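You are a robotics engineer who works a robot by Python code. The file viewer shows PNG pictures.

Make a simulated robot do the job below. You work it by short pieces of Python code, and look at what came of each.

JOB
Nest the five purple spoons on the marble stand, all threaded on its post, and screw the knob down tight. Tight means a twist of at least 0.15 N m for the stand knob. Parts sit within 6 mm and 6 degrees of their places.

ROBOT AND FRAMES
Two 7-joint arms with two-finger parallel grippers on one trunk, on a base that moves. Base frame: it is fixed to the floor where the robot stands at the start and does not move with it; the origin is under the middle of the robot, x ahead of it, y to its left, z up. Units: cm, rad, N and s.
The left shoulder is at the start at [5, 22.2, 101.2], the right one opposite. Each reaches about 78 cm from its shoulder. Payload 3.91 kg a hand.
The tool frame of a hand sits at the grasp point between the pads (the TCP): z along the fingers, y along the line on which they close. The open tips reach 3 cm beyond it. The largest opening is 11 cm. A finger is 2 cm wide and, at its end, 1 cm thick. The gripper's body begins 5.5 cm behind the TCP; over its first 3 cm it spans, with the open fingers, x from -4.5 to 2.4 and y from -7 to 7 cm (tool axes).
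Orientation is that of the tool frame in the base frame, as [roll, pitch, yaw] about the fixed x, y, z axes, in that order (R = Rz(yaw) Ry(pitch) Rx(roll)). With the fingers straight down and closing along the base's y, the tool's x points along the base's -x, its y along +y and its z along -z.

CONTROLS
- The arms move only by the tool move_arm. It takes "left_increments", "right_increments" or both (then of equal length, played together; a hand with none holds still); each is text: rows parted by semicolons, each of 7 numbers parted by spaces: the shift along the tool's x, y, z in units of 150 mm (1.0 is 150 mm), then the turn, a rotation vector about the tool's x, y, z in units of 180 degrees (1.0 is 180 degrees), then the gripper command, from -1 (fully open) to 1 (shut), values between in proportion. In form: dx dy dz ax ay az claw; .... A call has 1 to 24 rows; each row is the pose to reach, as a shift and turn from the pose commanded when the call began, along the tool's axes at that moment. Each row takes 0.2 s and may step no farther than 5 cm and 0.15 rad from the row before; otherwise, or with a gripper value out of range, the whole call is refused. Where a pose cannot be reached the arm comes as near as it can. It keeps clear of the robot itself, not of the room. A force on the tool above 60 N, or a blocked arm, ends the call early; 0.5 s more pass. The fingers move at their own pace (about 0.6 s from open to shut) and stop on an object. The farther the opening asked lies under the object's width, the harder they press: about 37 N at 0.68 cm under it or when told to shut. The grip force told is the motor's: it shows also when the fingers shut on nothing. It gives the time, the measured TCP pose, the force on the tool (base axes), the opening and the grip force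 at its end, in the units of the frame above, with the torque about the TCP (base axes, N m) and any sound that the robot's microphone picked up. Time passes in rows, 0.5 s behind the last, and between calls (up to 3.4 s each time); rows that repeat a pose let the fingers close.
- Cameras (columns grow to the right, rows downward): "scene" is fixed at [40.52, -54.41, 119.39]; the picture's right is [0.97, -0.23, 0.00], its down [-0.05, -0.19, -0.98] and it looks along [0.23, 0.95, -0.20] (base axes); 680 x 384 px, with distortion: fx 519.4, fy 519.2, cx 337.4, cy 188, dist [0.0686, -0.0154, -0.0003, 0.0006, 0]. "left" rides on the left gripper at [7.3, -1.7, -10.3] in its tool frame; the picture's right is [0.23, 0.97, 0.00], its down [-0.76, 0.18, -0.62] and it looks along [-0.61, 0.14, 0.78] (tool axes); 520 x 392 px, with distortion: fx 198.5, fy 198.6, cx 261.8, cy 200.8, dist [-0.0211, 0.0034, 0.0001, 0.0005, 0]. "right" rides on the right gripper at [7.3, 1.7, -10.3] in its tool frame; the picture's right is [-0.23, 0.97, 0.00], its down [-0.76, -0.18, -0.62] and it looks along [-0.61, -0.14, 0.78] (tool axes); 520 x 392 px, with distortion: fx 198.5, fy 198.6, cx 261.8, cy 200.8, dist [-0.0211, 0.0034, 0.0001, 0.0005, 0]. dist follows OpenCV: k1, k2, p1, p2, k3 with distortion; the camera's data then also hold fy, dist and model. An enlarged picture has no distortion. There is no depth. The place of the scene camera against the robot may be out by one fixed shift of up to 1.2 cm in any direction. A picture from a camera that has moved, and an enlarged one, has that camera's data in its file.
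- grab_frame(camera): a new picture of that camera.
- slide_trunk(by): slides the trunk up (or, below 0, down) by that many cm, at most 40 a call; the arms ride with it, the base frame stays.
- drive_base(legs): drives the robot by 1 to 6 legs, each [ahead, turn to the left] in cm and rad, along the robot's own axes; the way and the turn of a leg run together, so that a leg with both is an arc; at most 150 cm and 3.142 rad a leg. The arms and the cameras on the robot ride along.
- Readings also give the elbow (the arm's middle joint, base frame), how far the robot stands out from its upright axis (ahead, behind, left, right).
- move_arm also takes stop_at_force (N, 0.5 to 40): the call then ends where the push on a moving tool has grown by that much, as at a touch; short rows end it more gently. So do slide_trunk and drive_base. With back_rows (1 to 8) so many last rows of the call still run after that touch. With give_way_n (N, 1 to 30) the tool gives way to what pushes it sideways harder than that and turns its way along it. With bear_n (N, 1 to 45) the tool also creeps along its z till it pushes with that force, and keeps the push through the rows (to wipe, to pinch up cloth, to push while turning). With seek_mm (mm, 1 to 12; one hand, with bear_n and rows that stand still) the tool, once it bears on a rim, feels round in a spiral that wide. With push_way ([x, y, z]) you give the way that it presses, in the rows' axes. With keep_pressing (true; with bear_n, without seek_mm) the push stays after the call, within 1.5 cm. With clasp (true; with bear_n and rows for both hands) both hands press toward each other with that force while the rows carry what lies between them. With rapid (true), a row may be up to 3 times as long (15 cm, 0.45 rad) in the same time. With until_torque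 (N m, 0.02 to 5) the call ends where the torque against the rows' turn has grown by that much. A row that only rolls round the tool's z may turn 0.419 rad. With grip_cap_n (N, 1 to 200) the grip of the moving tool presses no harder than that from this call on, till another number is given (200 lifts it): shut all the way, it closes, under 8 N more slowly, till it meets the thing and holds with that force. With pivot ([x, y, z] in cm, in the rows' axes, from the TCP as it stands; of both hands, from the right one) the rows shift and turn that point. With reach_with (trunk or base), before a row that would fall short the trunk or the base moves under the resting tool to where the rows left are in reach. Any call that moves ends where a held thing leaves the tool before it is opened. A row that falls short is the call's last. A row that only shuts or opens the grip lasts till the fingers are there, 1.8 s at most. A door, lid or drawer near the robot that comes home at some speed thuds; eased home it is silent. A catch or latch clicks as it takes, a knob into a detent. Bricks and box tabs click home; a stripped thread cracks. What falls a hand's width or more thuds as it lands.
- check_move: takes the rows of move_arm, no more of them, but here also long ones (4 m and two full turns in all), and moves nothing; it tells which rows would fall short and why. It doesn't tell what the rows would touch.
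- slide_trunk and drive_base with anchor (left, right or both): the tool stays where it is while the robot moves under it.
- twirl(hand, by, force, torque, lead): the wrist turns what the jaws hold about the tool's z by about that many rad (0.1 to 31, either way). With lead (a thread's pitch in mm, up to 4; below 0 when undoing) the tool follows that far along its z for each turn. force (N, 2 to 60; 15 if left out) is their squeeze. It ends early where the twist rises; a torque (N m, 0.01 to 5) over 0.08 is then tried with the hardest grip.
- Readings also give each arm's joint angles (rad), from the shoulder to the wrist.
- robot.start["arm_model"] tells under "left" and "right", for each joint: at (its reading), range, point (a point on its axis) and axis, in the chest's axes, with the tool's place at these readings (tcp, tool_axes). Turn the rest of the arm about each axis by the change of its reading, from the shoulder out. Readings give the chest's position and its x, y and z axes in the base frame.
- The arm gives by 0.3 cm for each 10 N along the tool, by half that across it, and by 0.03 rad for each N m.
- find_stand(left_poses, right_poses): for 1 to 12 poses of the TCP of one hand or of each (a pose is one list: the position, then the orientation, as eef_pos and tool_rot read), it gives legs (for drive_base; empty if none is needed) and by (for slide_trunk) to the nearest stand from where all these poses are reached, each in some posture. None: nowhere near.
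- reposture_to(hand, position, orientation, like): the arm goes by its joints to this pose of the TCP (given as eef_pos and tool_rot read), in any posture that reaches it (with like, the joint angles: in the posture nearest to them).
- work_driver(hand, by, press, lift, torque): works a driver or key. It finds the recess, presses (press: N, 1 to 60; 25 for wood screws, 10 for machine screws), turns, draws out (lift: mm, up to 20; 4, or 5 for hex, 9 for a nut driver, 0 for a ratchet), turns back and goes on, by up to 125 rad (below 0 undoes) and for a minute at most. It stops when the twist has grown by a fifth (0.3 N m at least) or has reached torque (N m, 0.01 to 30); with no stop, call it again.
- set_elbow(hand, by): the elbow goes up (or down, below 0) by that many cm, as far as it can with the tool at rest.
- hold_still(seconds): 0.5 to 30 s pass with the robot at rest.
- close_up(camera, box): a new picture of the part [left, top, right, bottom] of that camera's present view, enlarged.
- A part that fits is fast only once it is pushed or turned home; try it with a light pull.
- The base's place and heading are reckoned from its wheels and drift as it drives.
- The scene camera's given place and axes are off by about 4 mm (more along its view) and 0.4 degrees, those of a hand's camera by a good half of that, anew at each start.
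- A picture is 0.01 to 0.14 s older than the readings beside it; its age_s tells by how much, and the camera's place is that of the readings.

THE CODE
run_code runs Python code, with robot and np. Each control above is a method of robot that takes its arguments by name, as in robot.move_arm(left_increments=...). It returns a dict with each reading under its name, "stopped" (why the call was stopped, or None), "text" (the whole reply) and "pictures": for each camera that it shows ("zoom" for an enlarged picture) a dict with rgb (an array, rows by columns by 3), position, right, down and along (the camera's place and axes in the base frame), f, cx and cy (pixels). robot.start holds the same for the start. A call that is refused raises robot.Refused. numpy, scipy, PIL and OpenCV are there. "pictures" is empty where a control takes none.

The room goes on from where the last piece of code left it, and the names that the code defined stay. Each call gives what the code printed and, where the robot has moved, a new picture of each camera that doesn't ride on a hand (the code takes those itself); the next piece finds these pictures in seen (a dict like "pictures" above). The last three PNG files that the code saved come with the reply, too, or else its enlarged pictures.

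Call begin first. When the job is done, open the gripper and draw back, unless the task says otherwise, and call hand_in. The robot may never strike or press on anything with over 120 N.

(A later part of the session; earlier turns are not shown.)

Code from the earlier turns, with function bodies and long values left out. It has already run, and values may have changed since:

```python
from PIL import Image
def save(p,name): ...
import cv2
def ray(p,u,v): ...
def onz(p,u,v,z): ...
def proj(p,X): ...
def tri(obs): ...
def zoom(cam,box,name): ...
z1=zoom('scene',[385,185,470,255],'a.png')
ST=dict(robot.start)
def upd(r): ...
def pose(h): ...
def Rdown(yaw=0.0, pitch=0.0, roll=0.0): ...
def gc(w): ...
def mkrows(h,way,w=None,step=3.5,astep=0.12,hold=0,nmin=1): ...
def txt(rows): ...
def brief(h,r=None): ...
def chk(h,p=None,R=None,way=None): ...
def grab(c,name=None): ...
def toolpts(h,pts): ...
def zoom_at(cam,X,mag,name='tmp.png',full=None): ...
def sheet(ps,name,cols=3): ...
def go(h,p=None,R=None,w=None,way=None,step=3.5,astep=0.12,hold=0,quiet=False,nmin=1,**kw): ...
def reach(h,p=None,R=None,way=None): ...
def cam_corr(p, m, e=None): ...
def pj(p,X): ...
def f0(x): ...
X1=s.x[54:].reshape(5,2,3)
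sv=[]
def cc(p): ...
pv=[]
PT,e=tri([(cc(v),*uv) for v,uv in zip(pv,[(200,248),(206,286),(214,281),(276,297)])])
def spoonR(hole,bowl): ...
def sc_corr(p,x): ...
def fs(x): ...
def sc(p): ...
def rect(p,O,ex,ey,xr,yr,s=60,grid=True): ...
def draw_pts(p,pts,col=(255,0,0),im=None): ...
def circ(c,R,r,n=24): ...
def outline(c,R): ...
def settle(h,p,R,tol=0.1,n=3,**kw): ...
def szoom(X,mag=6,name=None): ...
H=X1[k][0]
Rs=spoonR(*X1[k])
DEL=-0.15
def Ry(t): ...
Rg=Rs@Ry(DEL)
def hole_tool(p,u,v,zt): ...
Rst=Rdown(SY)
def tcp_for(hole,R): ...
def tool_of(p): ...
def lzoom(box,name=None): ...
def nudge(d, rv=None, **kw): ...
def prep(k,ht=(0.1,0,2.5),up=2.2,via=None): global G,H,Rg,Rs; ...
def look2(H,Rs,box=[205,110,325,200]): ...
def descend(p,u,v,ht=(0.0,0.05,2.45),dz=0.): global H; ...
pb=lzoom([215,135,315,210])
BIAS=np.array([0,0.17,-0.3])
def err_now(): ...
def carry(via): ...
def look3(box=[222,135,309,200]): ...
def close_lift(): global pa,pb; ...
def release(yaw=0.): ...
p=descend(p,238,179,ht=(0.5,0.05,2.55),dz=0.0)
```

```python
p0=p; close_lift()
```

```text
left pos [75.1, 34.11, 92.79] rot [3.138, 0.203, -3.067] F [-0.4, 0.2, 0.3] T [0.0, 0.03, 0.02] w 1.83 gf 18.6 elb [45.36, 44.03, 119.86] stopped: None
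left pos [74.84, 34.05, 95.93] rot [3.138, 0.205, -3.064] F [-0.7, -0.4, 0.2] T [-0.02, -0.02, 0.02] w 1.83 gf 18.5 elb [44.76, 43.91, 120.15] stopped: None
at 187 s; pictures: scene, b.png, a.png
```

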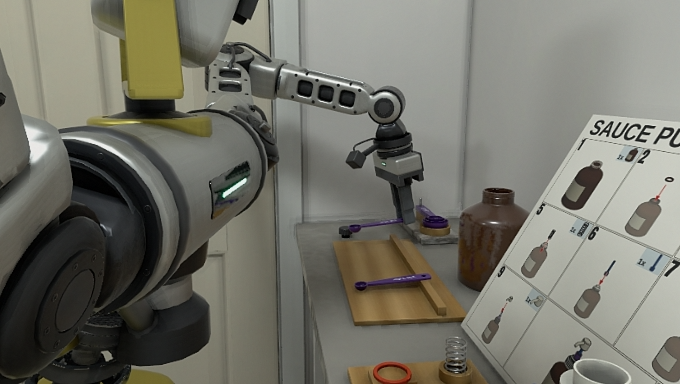

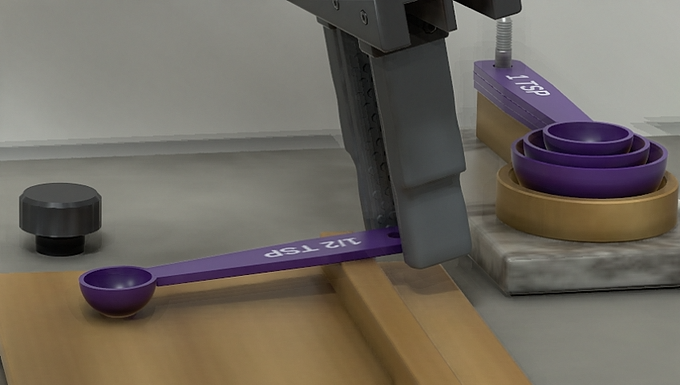

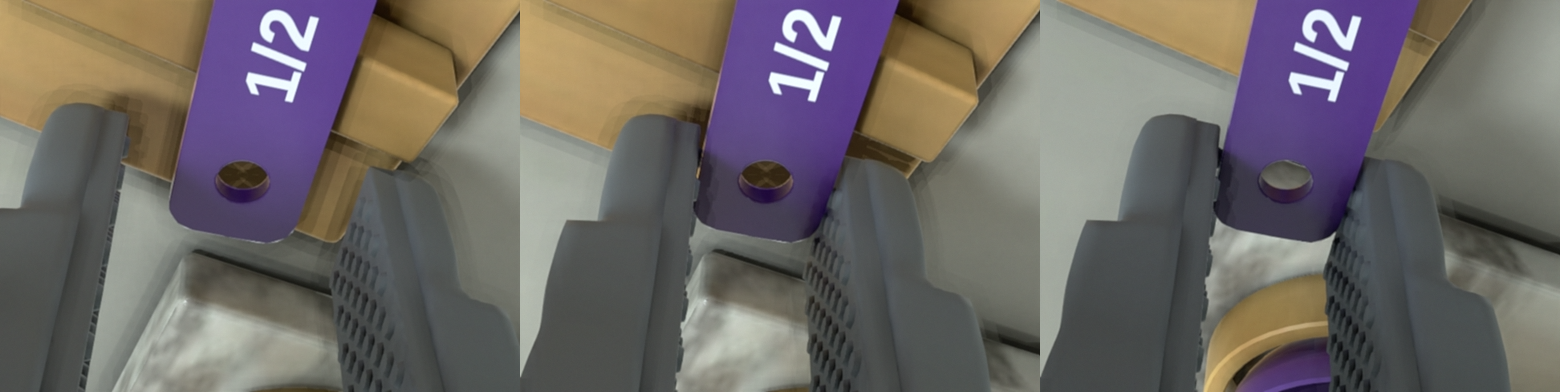

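```python
HT=hole_tool(pb,245.5,182,2.66); print(HT)
pp,RR=pose('left')
carry([([74.5,34,101.5],RR),([78,39,102],Rdown(0.7)@Ry(DEL))])
p,q=look3()
```

```text
[0.431 0.06  2.66 ]
e [0.06  0.057 1.432] [-0.001 -0.003 -0.002]
left pos [83.74, 47.66, 97.34] rot [-3.138, 0.148, -1.662] F [0.4, -0.3, -0.1] T [-0.03, 0.0, 0.01] w 1.83 gf 18.4 elb [55.01, 42.45, 118.27] stopped: None
hole-tip [0.062 0.089 0.818] rot err [-0.003 -0.005 -0.002]
at 193 s; pictures: scene, a.png, b.png
```

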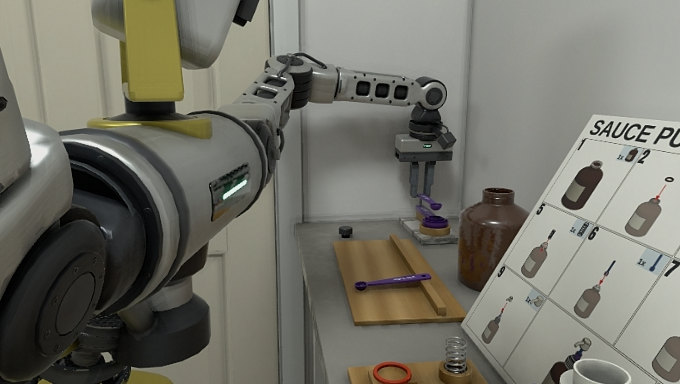

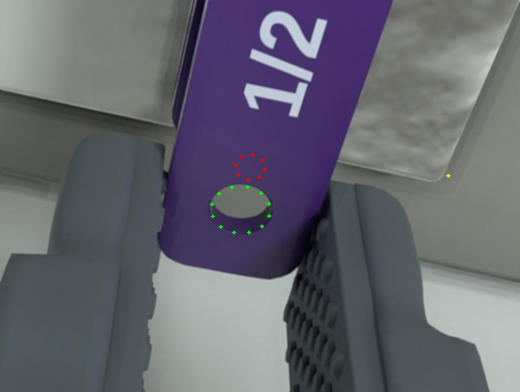

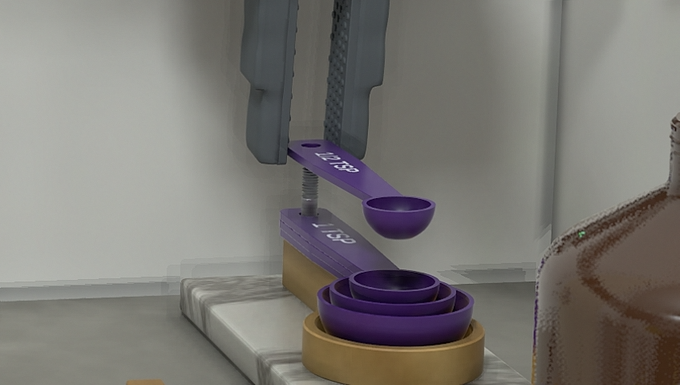

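```python
r=nudge([0.0,-0.08,-0.45],[0,0,-0.004],step=0.15,hold=3,stop_at_force=3,quiet=True)
p1=lzoom([240,151,284,184])
if not r['stopped']: r=nudge([0,0,-0.85],step=0.15,hold=2,stop_at_force=4)
p,q=look3(); p2=lzoom([240,151,284,184]); sheet([p1,p2],'c.png',2)
```

```text
left pos [83.9, 47.54, 95.85] rot [3.137, 0.153, -1.664] F [0.7, -0.4, -0.6] T [-0.02, 0.0, -0.02] w 1.83 gf 18.2 elb [55.19, 42.34, 118.49] stopped: None
hole-tip [-0.099 -0.004 -0.685] rot err [ 0.002  0.006 -0.   ]
at 196 s; pictures: scene, a.png, b.png, c.png
```

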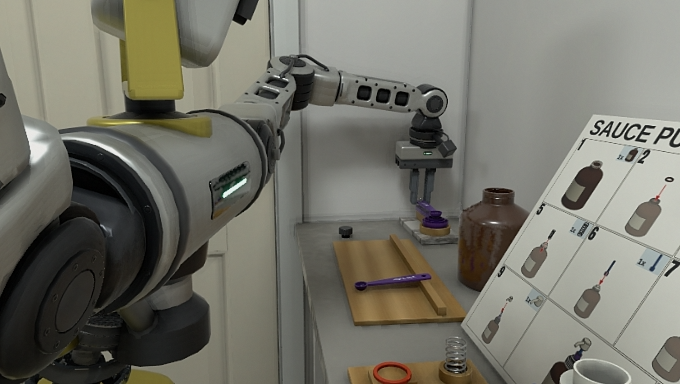

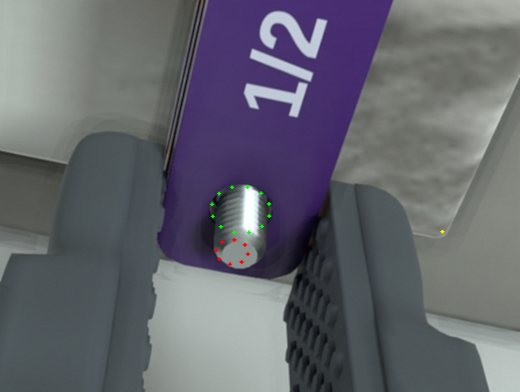

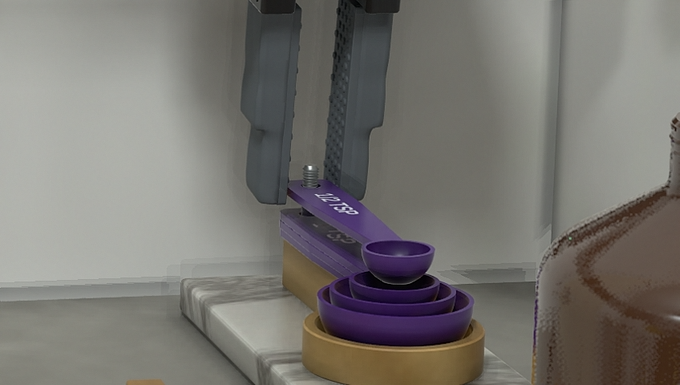

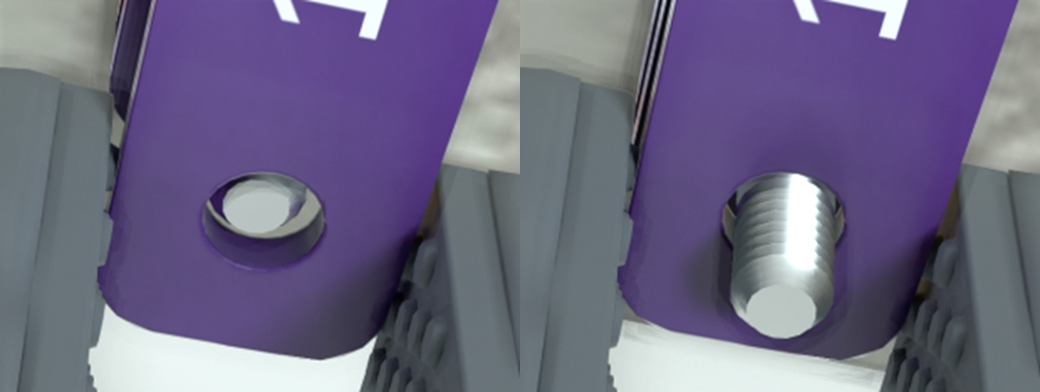

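```python
r=nudge([0,0,-0.47],[0,0,-0.004],step=0.08,hold=2,stop_at_force=3.5)
p,q=look3(); p2=lzoom([240,151,284,184],'c.png')
```

```text
left pos [83.9, 47.6, 95.45] rot [3.137, 0.151, -1.671] F [-0.4, -0.5, 0.0] T [0.01, 0.03, 0.02] w 1.83 gf 18.6 elb [55.14, 42.22, 118.19] stopped: None
hole-tip [ 0.03   0.111 -1.171] rot err [ 0.001  0.005 -0.011]
at 198 s; pictures: scene, a.png, b.png, c.png
```

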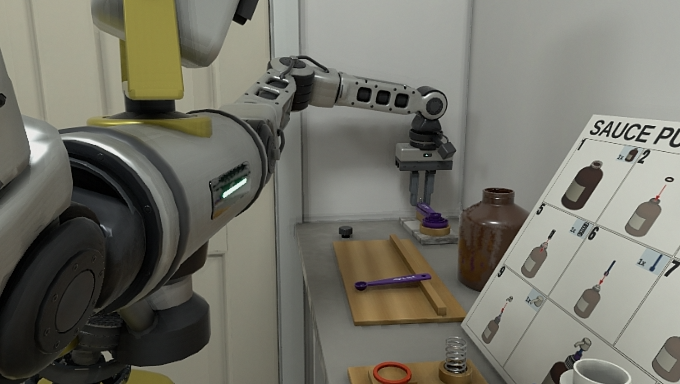

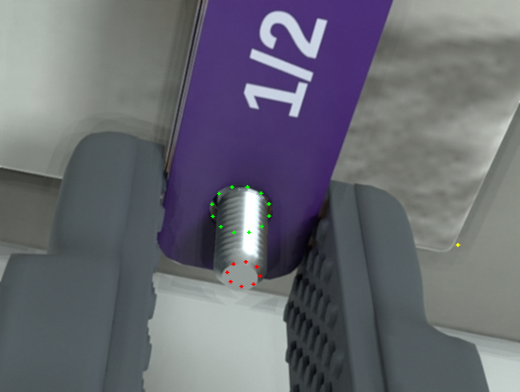

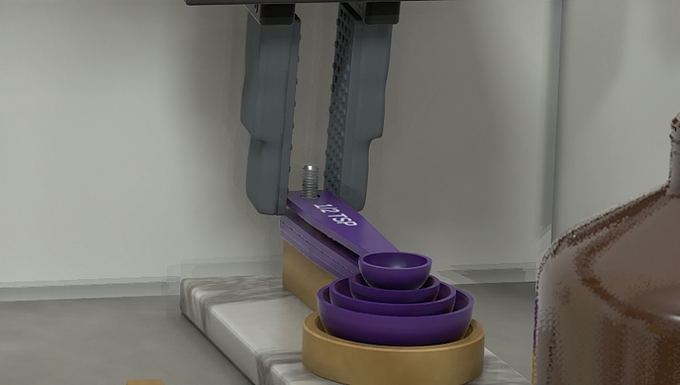

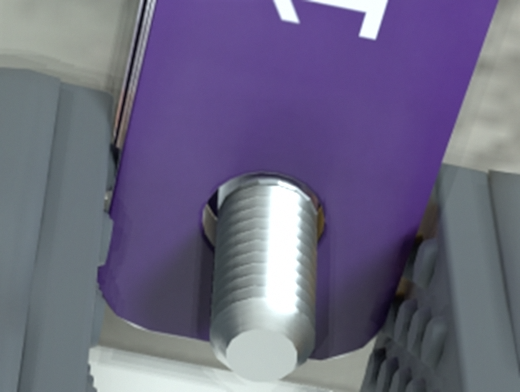

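```python
p=release()
```

```text
left pos [83.83, 43.39, 102.45] rot [3.136, 0.154, -1.67] F [-0.1, 0.5, -0.2] T [0.01, -0.04, -0.02] w 3.19 gf 0.0 elb [54.61, 41.09, 121.41] stopped: None
at 201 s; pictures: scene, a.png, b.png
```

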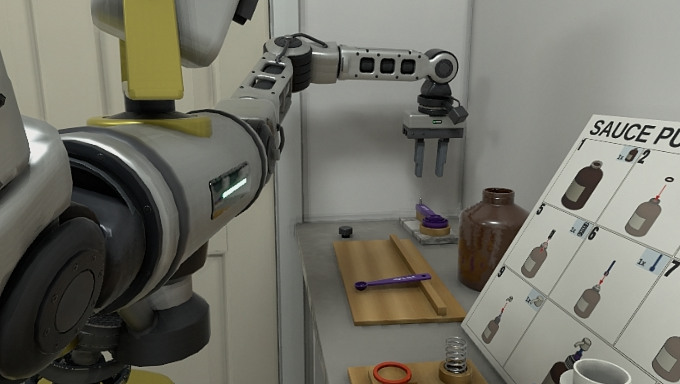

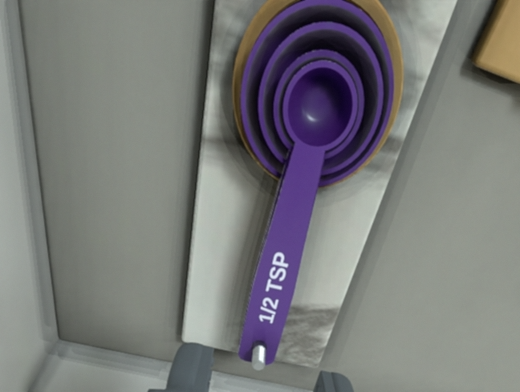

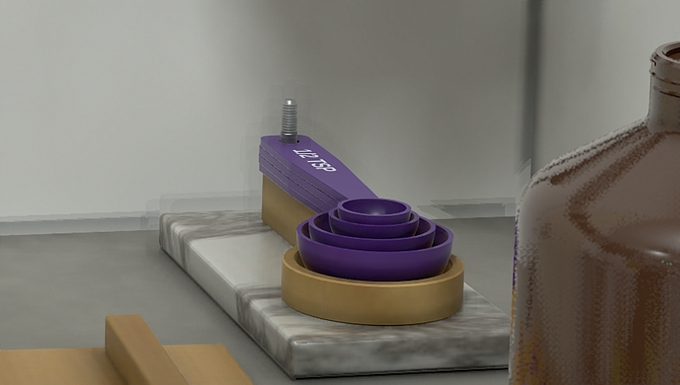

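```python
DEL=0.; Rp=Rst@Ry(DEL)
X1[4][0][2]=90.16; X1[4][1][2]=89.44
prep(4,ht=(-2.15,0,2.6),via=[([74,31,104],Rdown(0.5)@Ry(-.1))])
p,q=look2(H,Rs)
```

```text
left pos [68.28, 14.01, 99.69] rot [-3.141, 0.077, 3.073] F [-0.1, 0.0, 0.2] T [0.02, -0.01, 0.02] w 3.19 gf 0.1 elb [54.76, 39.96, 123.8] stopped: None
left pos [68.11, 13.77, 94.83] rot [-3.138, 0.076, 3.083] F [-0.5, -0.1, 1.1] T [-0.01, 0.01, 0.0] w 3.19 gf 0.1 elb [56.67, 39.18, 123.16] stopped: None
at 207 s; pictures: scene, a.png, b.png
```

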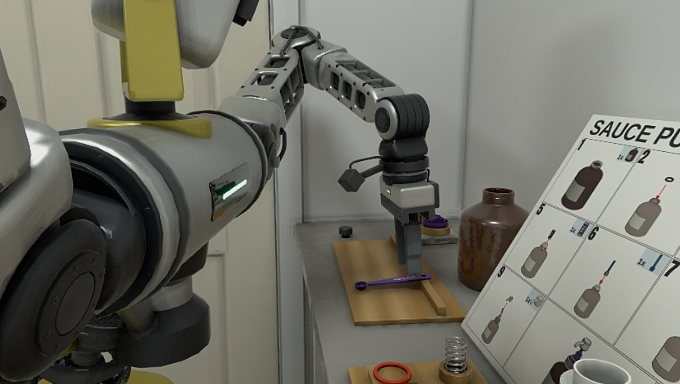

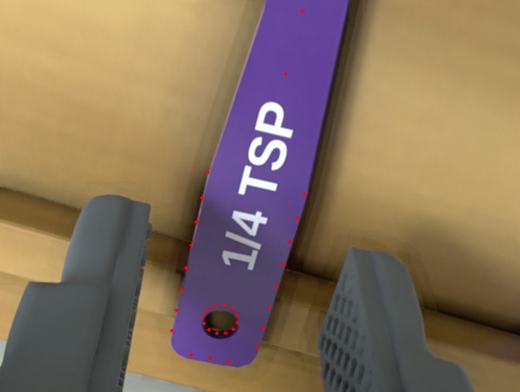

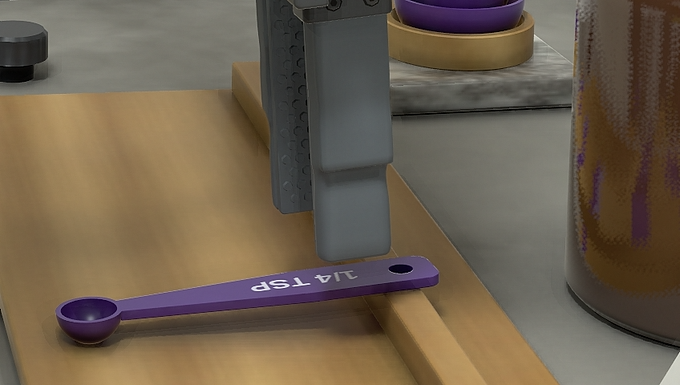

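```python
p=descend(p,221,324,ht=(-2.15,0.05,2.58),dz=0.0)
p=lzoom([215,150,315,225],'c.png')
```

```text
move [ 0.242  0.083 -2.09 ]
left pos [68.3, 13.86, 92.48] rot [3.137, 0.078, 3.075] F [-1.0, 0.8, -0.5] T [0.01, 0.02, 0.02] w 3.19 gf 0.1 elb [57.84, 38.68, 123.18] stopped: None
at 209 s; pictures: scene, a.png, b.png, c.png
```

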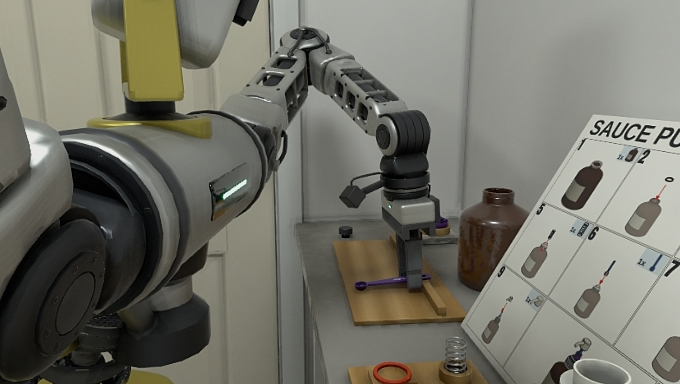

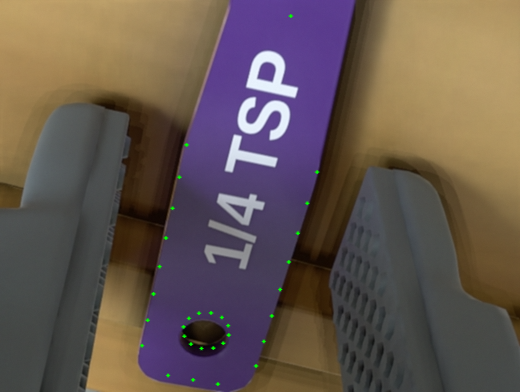

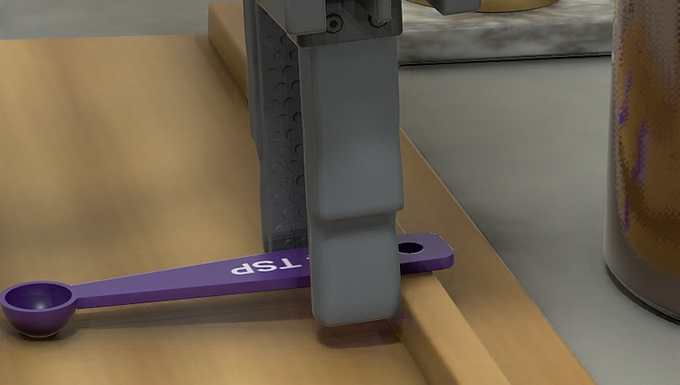

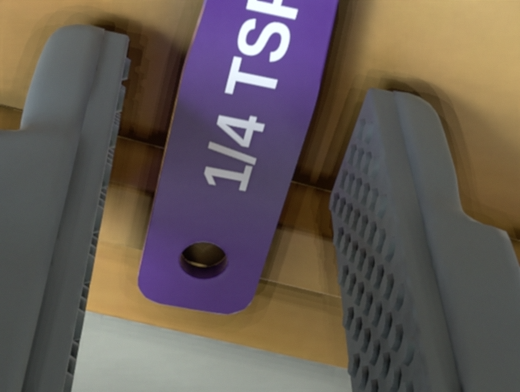

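```python
pp,RR=pose('left')
r=go('left',pp+[0.0,0,0.3],Rg,hold=2,quiet=True)
r=go('left',w=0,hold=3,grip_cap_n=26)
q=szoom(H+[-2,0,1.5],6,'b.png')
pa=lzoom([215,150,315,225])
pp,RR=pose('left')
r=go('left',pp+[-0.1,0,3],RR,step=0.8,hold=1)
pb=lzoom([215,150,315,225]); sheet([pa,pb],'a.png',2)
```

```text
left pos [68.36, 13.84, 92.92] rot [3.135, 0.07, 3.086] F [0.2, 0.0, 0.7] T [0.02, 0.0, -0.02] w 1.71 gf 22.3 elb [57.66, 38.65, 123.04] stopped: None
left pos [68.26, 13.83, 95.8] rot [3.135, 0.07, 3.086] F [-0.3, 0.5, 0.2] T [0.01, 0.0, 0.02] w 1.71 gf 22.1 elb [56.4, 39.03, 123.54] stopped: None
at 213 s; pictures: scene, b.png, a.png
```

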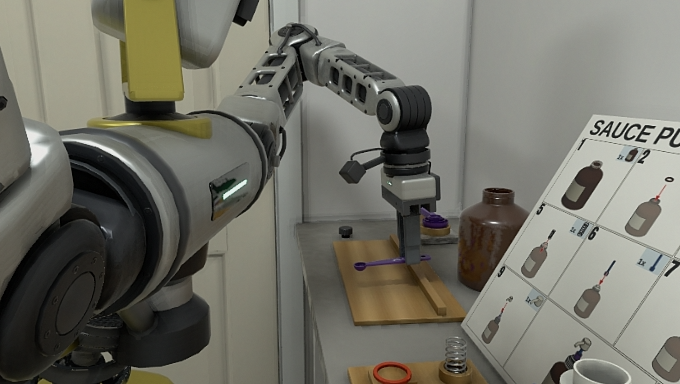

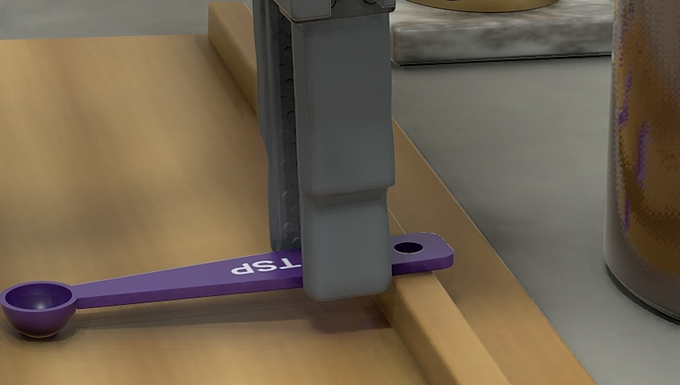

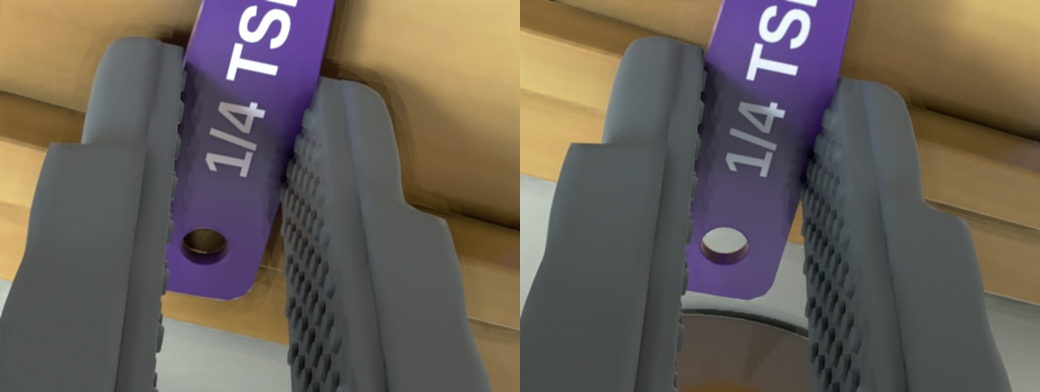

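```python
HT=hole_tool(pb,204.5,246,2.78); print(HT)
pp,RR=pose('left')
carry([([69,16,101],RR),([72,28,102],Rdown(0.1)),([78,37,102],Rdown(0.7))])
p,q=look3([222,150,309,215])
```

```text
[-2.182  0.036  2.78 ]
e [-0.01   0.092  1.749] [-0.002  0.002 -0.006]
left pos [83.68, 45.35, 97.13] rot [3.14, -0.001, -1.655] F [0.2, 0.9, -0.2] T [0.01, -0.03, 0.02] w 1.71 gf 22.0 elb [55.1, 42.95, 115.96] stopped: None
hole-tip [ 0.051 -0.034  0.447] rot err [0.    0.003 0.003]
at 220 s; pictures: scene, a.png, b.png
```

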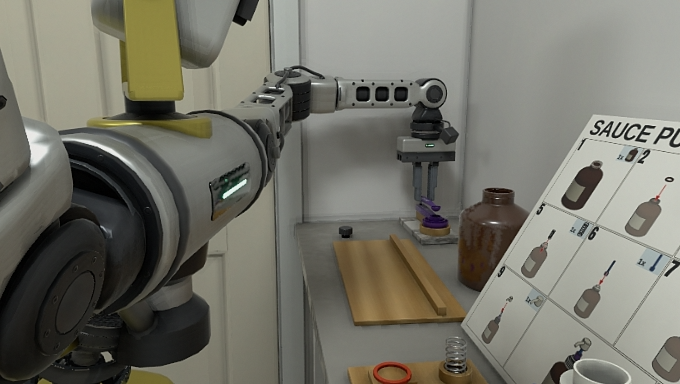

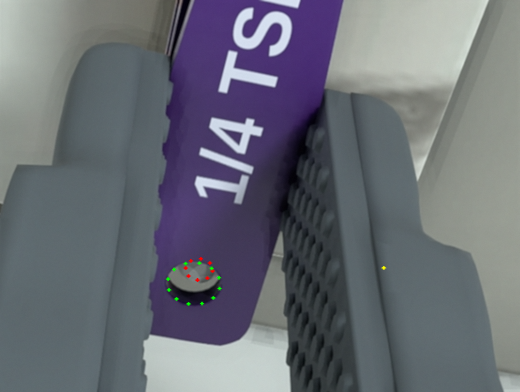

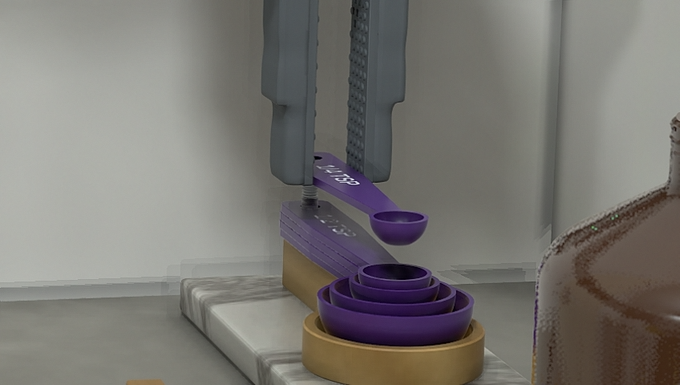

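```python
p1=lzoom([233,180,277,213])
r=nudge([0,0,-0.8],[0,0,-0.004],step=0.15,hold=2,stop_at_force=3)
p,q=look3([222,150,309,215]); p2=lzoom([233,180,277,213]); sheet([p1,p2],'c.png',2)
```

```text
left pos [83.59, 45.26, 96.51] rot [3.14, -0.001, -1.655] F [-0.2, -0.3, -0.8] T [-0.05, -0.04, 0.0] w 1.71 gf 22.0 elb [54.9, 43.2, 115.57] stopped: None
hole-tip [ 0.135  0.037 -0.381] rot err [-0.001  0.003  0.003]
at 222 s; pictures: scene, a.png, b.png, c.png
```

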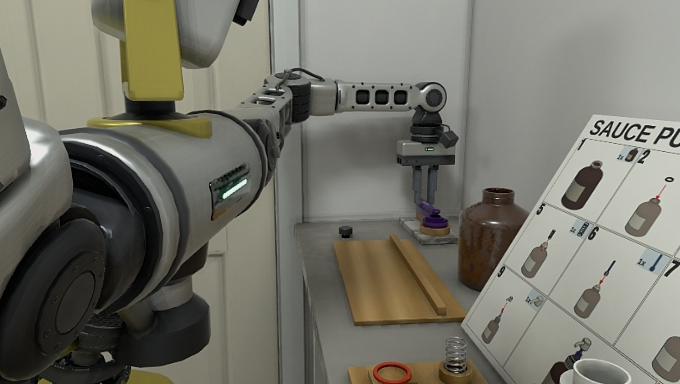

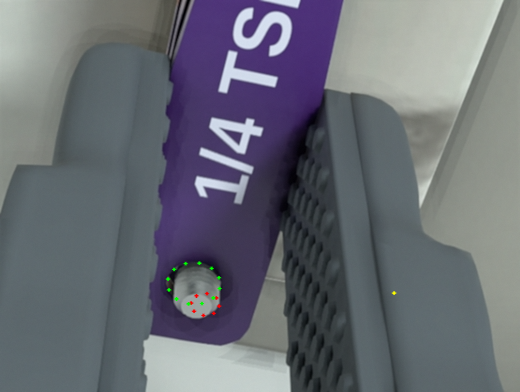

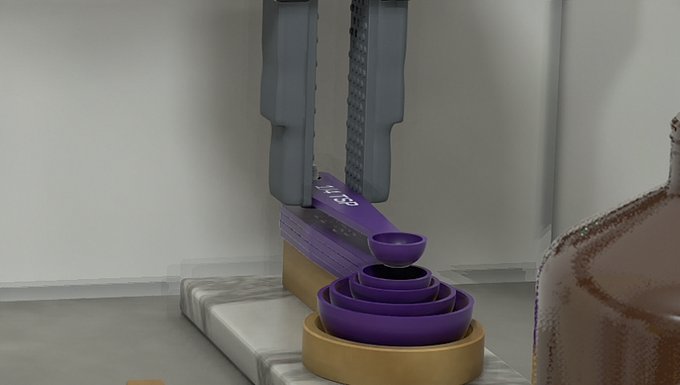

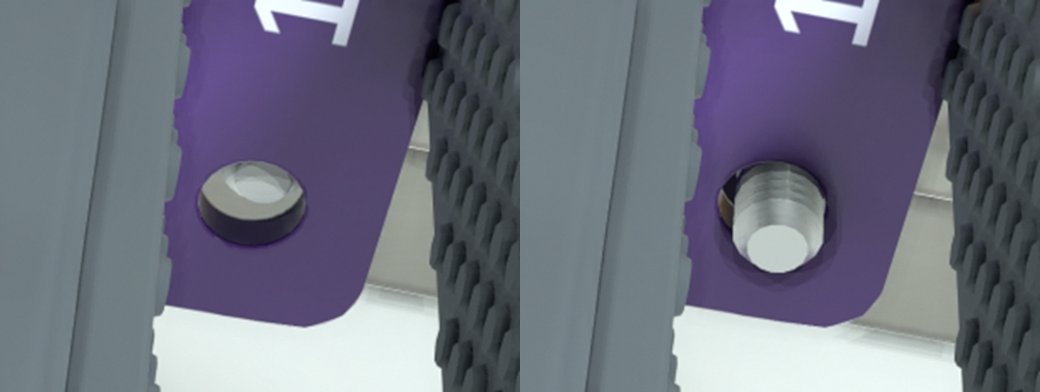

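```python
r=nudge([-0.06,0,-0.15],hold=3,quiet=True); p1=lzoom([233,180,277,213])
r=nudge([0,0,-0.45],step=0.07,hold=2,stop_at_force=2.5)
p,q=look3([222,150,309,215]); p2=lzoom([233,180,277,213]); sheet([p1,p2],'c.png',2)
```

```text
left pos [83.53, 45.24, 95.63] rot [3.14, -0.001, -1.655] F [0.6, 0.7, 0.0] T [0.02, 0.02, -0.01] w 1.71 gf 22.1 elb [54.75, 43.61, 115.04] stopped: None
hole-tip [-0.011 -0.164 -1.094] rot err [-0.002  0.003  0.005]
at 225 s; pictures: scene, a.png, b.png, c.png
```

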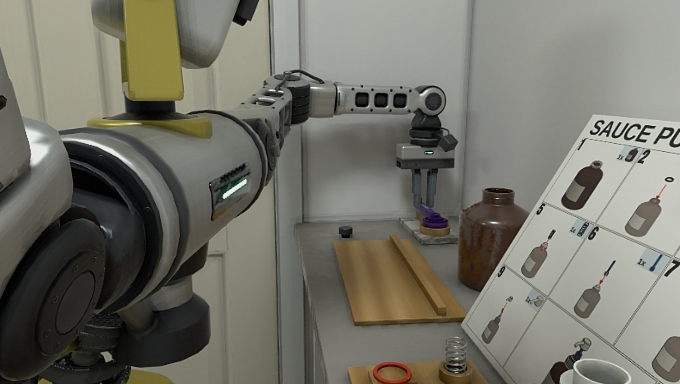

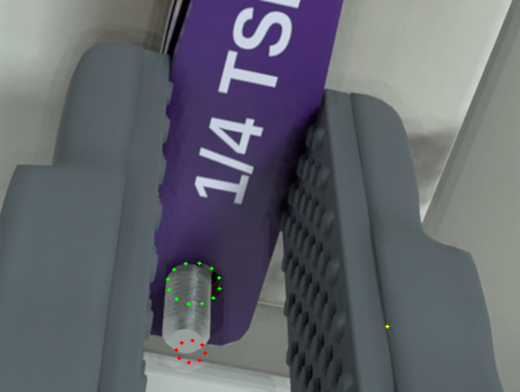

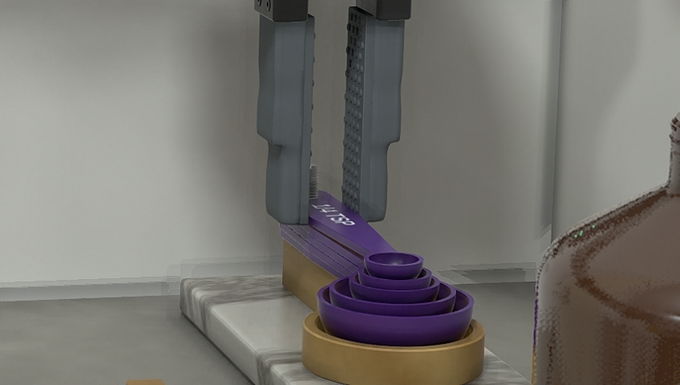

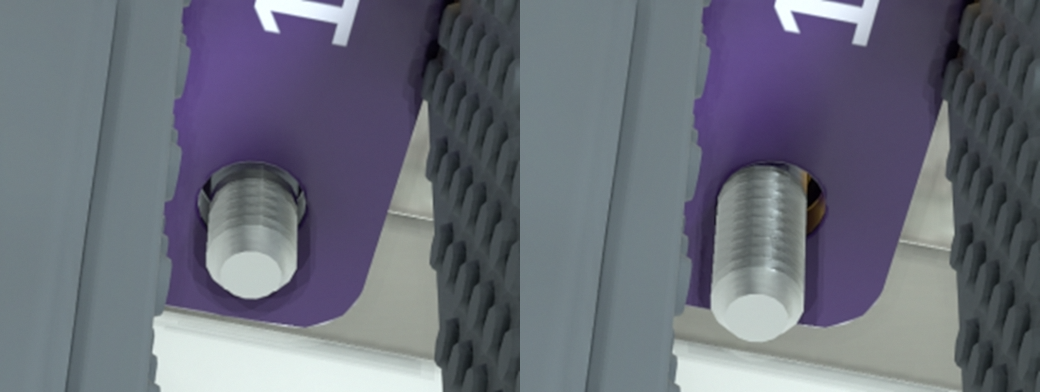

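```python
r=nudge([0.03,0,0],[0,0,0.004],hold=2,quiet=True)
r=go('left',w=3.2,hold=3,quiet=True)
pp,RR=pose('left')
r=go('left',way=[(pp+[0,0,4],RR),(pp+[0,-3,7],RR)],step=1.5,hold=2)
p=lzoom([150,0,370,166],'a.png'); q=szoom(PT+[0,-5,-2.5],6,'b.png'); STACK=p
```

```text
left pos [83.66, 42.24, 102.77] rot [3.14, -0.001, -1.655] F [-0.1, -0.1, -0.2] T [-0.03, 0.01, 0.0] w 3.23 gf 0.1 elb [54.86, 42.2, 119.08] stopped: None
at 228 s; pictures: scene, a.png, b.png
```

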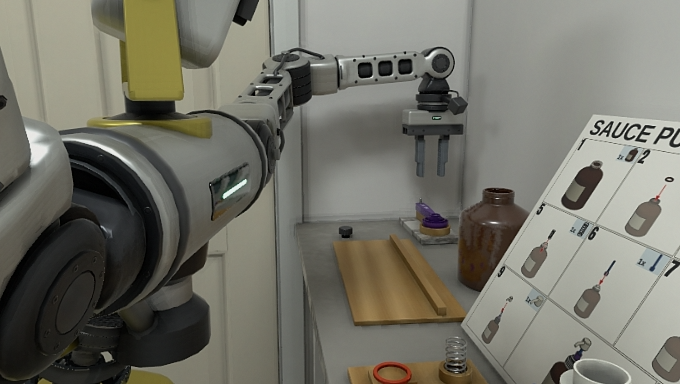

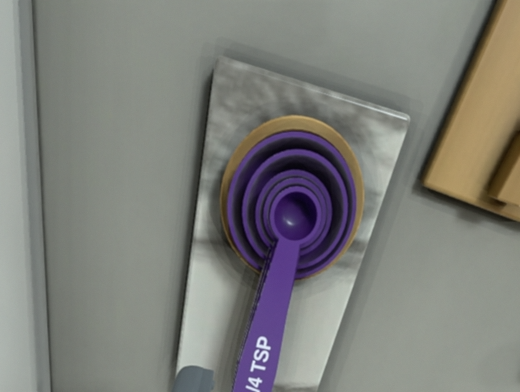

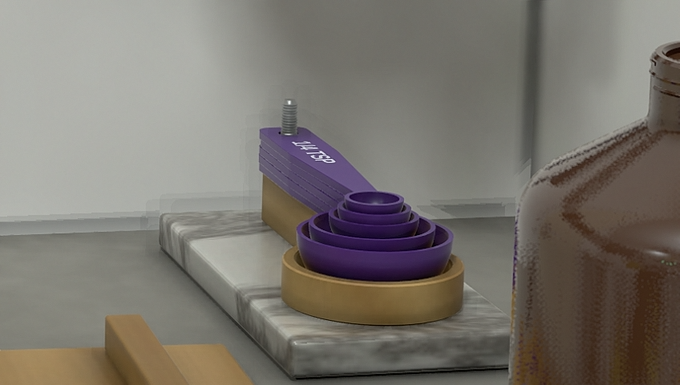

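```python
K0=np.array([65.9,43.3,90.0]); kv=[]
for p,y in [([72,42,100],0.9),([66,44,97],1.6),([66,43,97],0.7),([66,43,97],-0.1)]:
    R=Rdown(y)
    if not reach('left',p,R): break
    r=go('left',p,R,w=5,hold=3)
    if r['stopped']: break
    g=grab('left'); u,v=proj(g,K0)[0]
    kv.append(lzoom([int(u-43),int(v-33),int(u+44),int(v+33)]))
sheet(kv,'a.png',2); q=szoom(K0,6,'b.png')
```

```text
left pos [71.91, 41.91, 99.83] rot [3.14, 0.005, -2.239] F [-1.3, -0.1, 0.7] T [0.0, 0.01, 0.01] w 5.01 gf 0.1 elb [43.33, 43.34, 120.11] stopped: None
left pos [66.17, 44.04, 97.22] rot [3.141, 0.001, -1.549] F [-0.6, 0.0, -0.8] T [0.0, -0.01, 0.03] w 5.01 gf 0.0 elb [38.46, 41.57, 123.11] stopped: None
left pos [66.03, 43.06, 96.94] rot [-3.139, 0.002, -2.433] F [0.7, -0.4, -0.2] T [0.0, 0.0, 0.0] w 5.01 gf 0.0 elb [37.37, 42.88, 120.65] stopped: None
left pos [65.98, 43.11, 96.95] rot [-3.137, -0.006, 3.038] F [0.2, -0.1, -0.7] T [-0.02, 0.0, 0.0] w 5.01 gf 0.0 elb [37.21, 43.75, 119.04] stopped: None
at 236 s; pictures: scene, a.png, b.png
```

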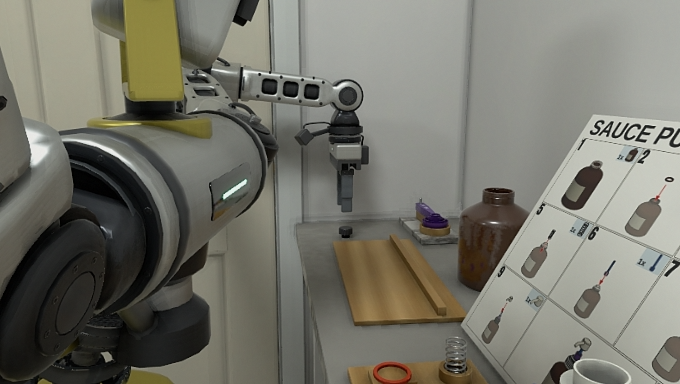

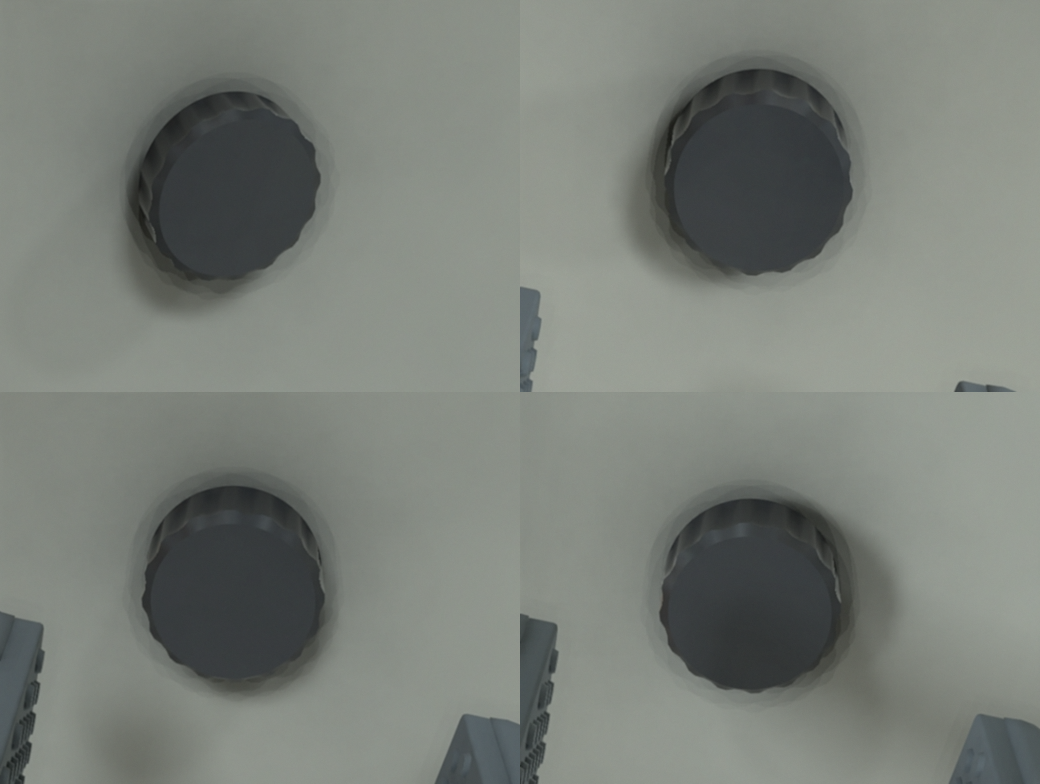

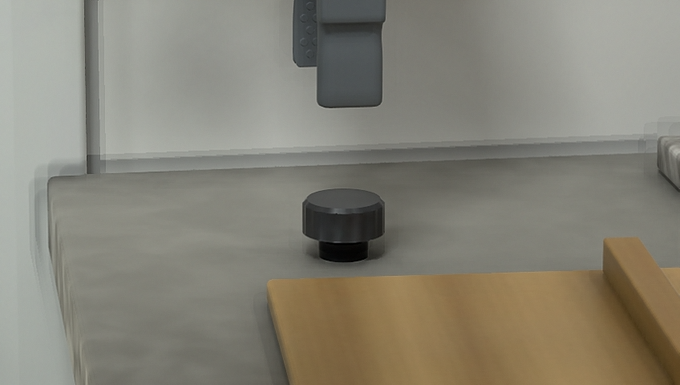

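```python
uvs=[(239,196),(239,187),(233,208),(231,218)]
KT,e=tri([(cc(v),*uv) for v,uv in zip(kv,uvs)]); print(KT,e)
for v,uv in zip(kv,uvs): print(onz(cc(v),*uv,KT[2]))
print('dia',np.linalg.norm(onz(cc(kv[1]),144,185,KT[2]-.15)-onz(cc(kv[1]),333,187,KT[2]-.15)))
vdir=np.array([np.cos(1.466),np.sin(1.466),0]); udir=np.array([np.sin(1.466),-np.cos(1.466),0])
for uv in [(60,275),(215,390)]: print('edge v',(onz(cc(pv[0]),*uv,87.9)-PT)@vdir)
for uv in [(57,290),(500,372)]: print('edge v',(onz(cc(sv[1]),*uv,87.9)-PT)@vdir)
for uv in [(57,290),(18,0)]: print('edge u',(onz(cc(sv[1]),*uv,87.9)-PT)@udir)
```

```text
[66.117 43.002 89.896] [0.03, 0.05, 0.06, 0.03]
[66.089 43.004 89.896]
[66.157 42.962 89.896]
[66.13  43.067 89.896]
[66.094 42.98  89.896]
dia 2.806120756930397
edge v 5.650344717999244
edge v 5.613800456092731
edge v 5.438592845725744
edge v 5.6029582495455506
edge u 11.14374831434061
edge u 11.71482665826629
at 236 s; pictures: none, as the robot has not moved
```

```python
def hline(p,u,v):
    o,d=ray(p,u,v); return o[:2],d[:2]/np.linalg.norm(d[:2])
Ls=[hline(sc(z1),527,10),hline(cc(sv[0]),243,322),hline(cc(sv[1]),10,332)]
Aa=sum(np.eye(2)-np.outer(d,d) for o,d in Ls); bb=sum((np.eye(2)-np.outer(d,d))@o for o,d in Ls); cx=np.linalg.solve(Aa,bb)
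print('wall corner',cx,(cx-PT[:2])@vdir[:2],(cx-PT[:2])@udir[:2])
RK=Rdown(0.7); KTt=np.array([0.0,0.05,1.95])
G=KT-RK@KTt
r=go('left',G+[0,0,2.0],RK,w=4.4,hold=3)
p=lzoom([215,120,315,195]); tp,tR=p['tool']
Image.fromarray(draw_pts(cc(p),circ(KT,np.eye(3),1.25,24))).save('a.png'); print(tR.T@(KT-tp))
```

```text
wall corner [96.496 52.779] 6.747586794281408 12.060236707568823
left pos [66.12, 42.83, 93.84] rot [3.141, 0.002, -2.443] F [-0.2, -0.2, -0.5] T [0.01, -0.04, -0.01] w 4.41 gf 0.0 elb [38.22, 43.06, 120.28] stopped: None
[-0.113  0.083  3.954]
at 238 s; pictures: scene, a.png
```

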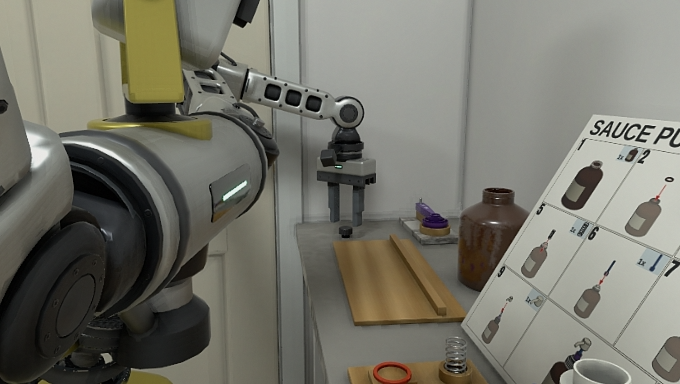

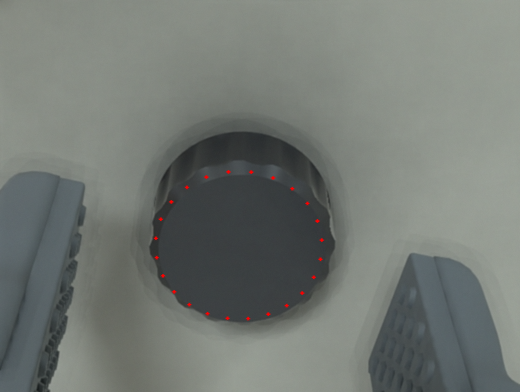

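```python
Kn=onz(cc(p),242,250,KT[2]); d=Kn-tR@KTt-tp; print(d)
pp,RR=pose('left')
r=go('left',pp+d,RK,step=0.4,hold=3,stop_at_force=3)
def kview(name='a.png',zt=1.95):
    p=lzoom([208,150,328,240]); tp,tR=p['tool']; w=ST['left_grip_width']/2
    im=draw_pts(cc(p),circ(tp+tR@np.array([0,0.05,zt]),tR,1.25,24))
    im=draw_pts(cc(p),tp+np.array([[x,s*(w+.1)+.05,z] for x in(-1,1) for s in (1,-1) for z in(3,2.5,2,1.5,1)])@tR.T,(0,255,0),im)
    Image.fromarray(cv2.resize(im,None,fx=2,fy=2,interpolation=cv2.INTER_CUBIC)).save(name); return p
p=kview(); q=szoom(KT,6,'b.png')
```

```text
[ 0.039  0.16  -2.003]
left pos [66.08, 42.9, 91.94] rot [3.141, 0.002, -2.442] F [0.7, 0.5, -0.6] T [-0.02, 0.0, 0.01] w 4.41 gf 0.1 elb [38.35, 43.49, 119.48] stopped: None
at 240 s; pictures: scene, a.png, b.png
```

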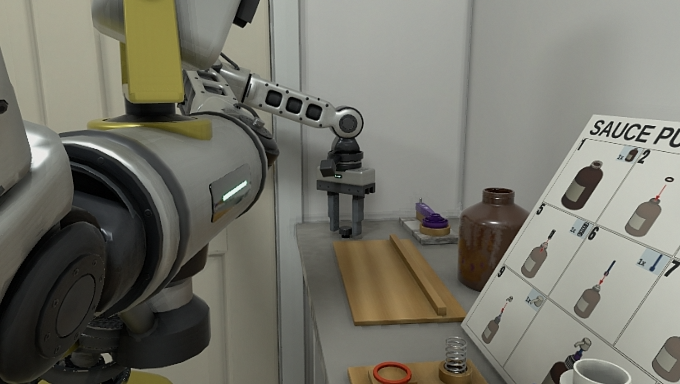

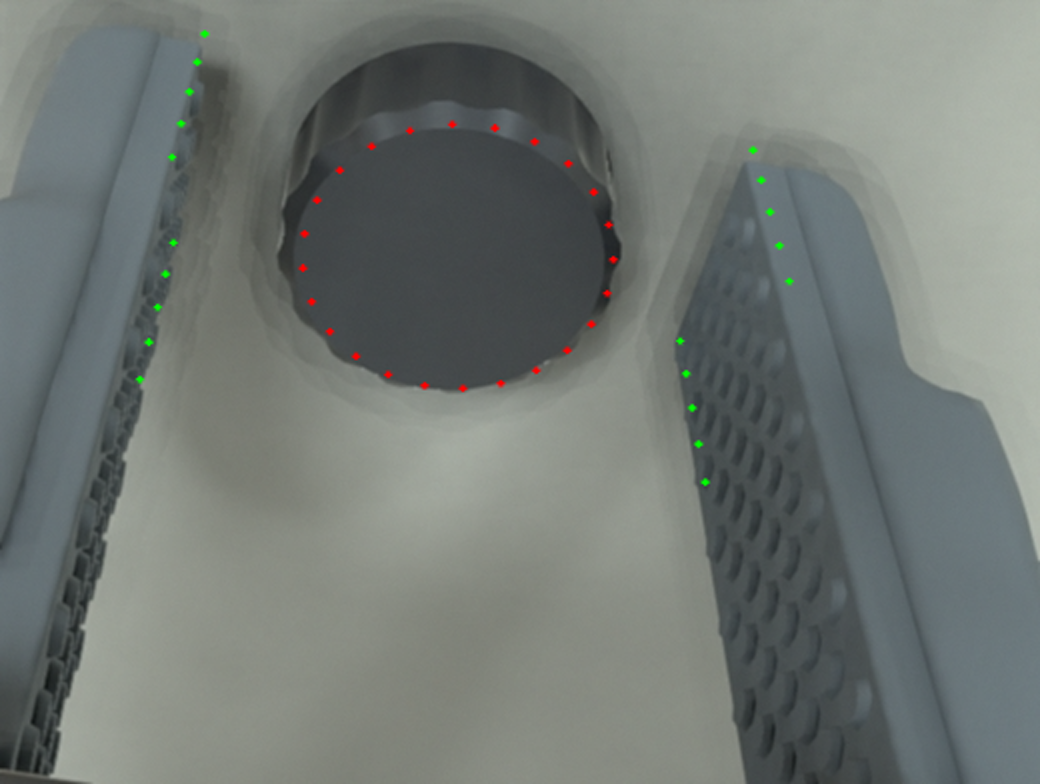

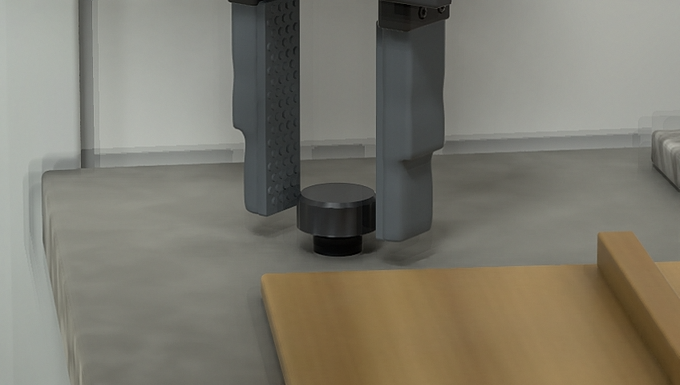

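```python
r=go('left',w=0,hold=3,grip_cap_n=25)
pp,RR=pose('left')
r=go('left',pp+[0,0,3],RR,step=0.8,hold=1)
p=kview('c.png')
RKp=Rdown(1.47); HT=np.array([0,0.05,3.95]); Rp=RKp
r=go('left',way=[([68,42,101],RK),([78,43,102.5],Rdown(1.1)),(PT+BIAS+[0,0,3.5]-RKp@HT,RKp)],step=2.5,hold=2)
p=lzoom([215,110,315,185],'a.png'); q=szoom(PT+[0,0,1],6,'b.png')
```

```text
left pos [66.08, 42.9, 91.93] rot [3.141, 0.002, -2.442] F [-0.4, 0.7, 0.7] T [-0.03, -0.04, 0.0] w 2.69 gf 21.5 elb [38.56, 43.57, 119.56] stopped: None
left pos [66.02, 42.9, 94.88] rot [3.141, 0.0, -2.442] F [-0.2, 0.9, 1.1] T [0.04, 0.01, 0.0] w 2.69 gf 21.6 elb [38.23, 42.89, 120.59] stopped: None
left pos [83.93, 47.68, 101.43] rot [-3.134, 0.002, -1.669] F [-0.4, -0.1, 0.2] T [-0.01, -0.01, 0.02] w 2.69 gf 22.2 elb [55.76, 42.6, 116.38] stopped: None
at 246 s; pictures: scene, c.png, a.png, b.png
```

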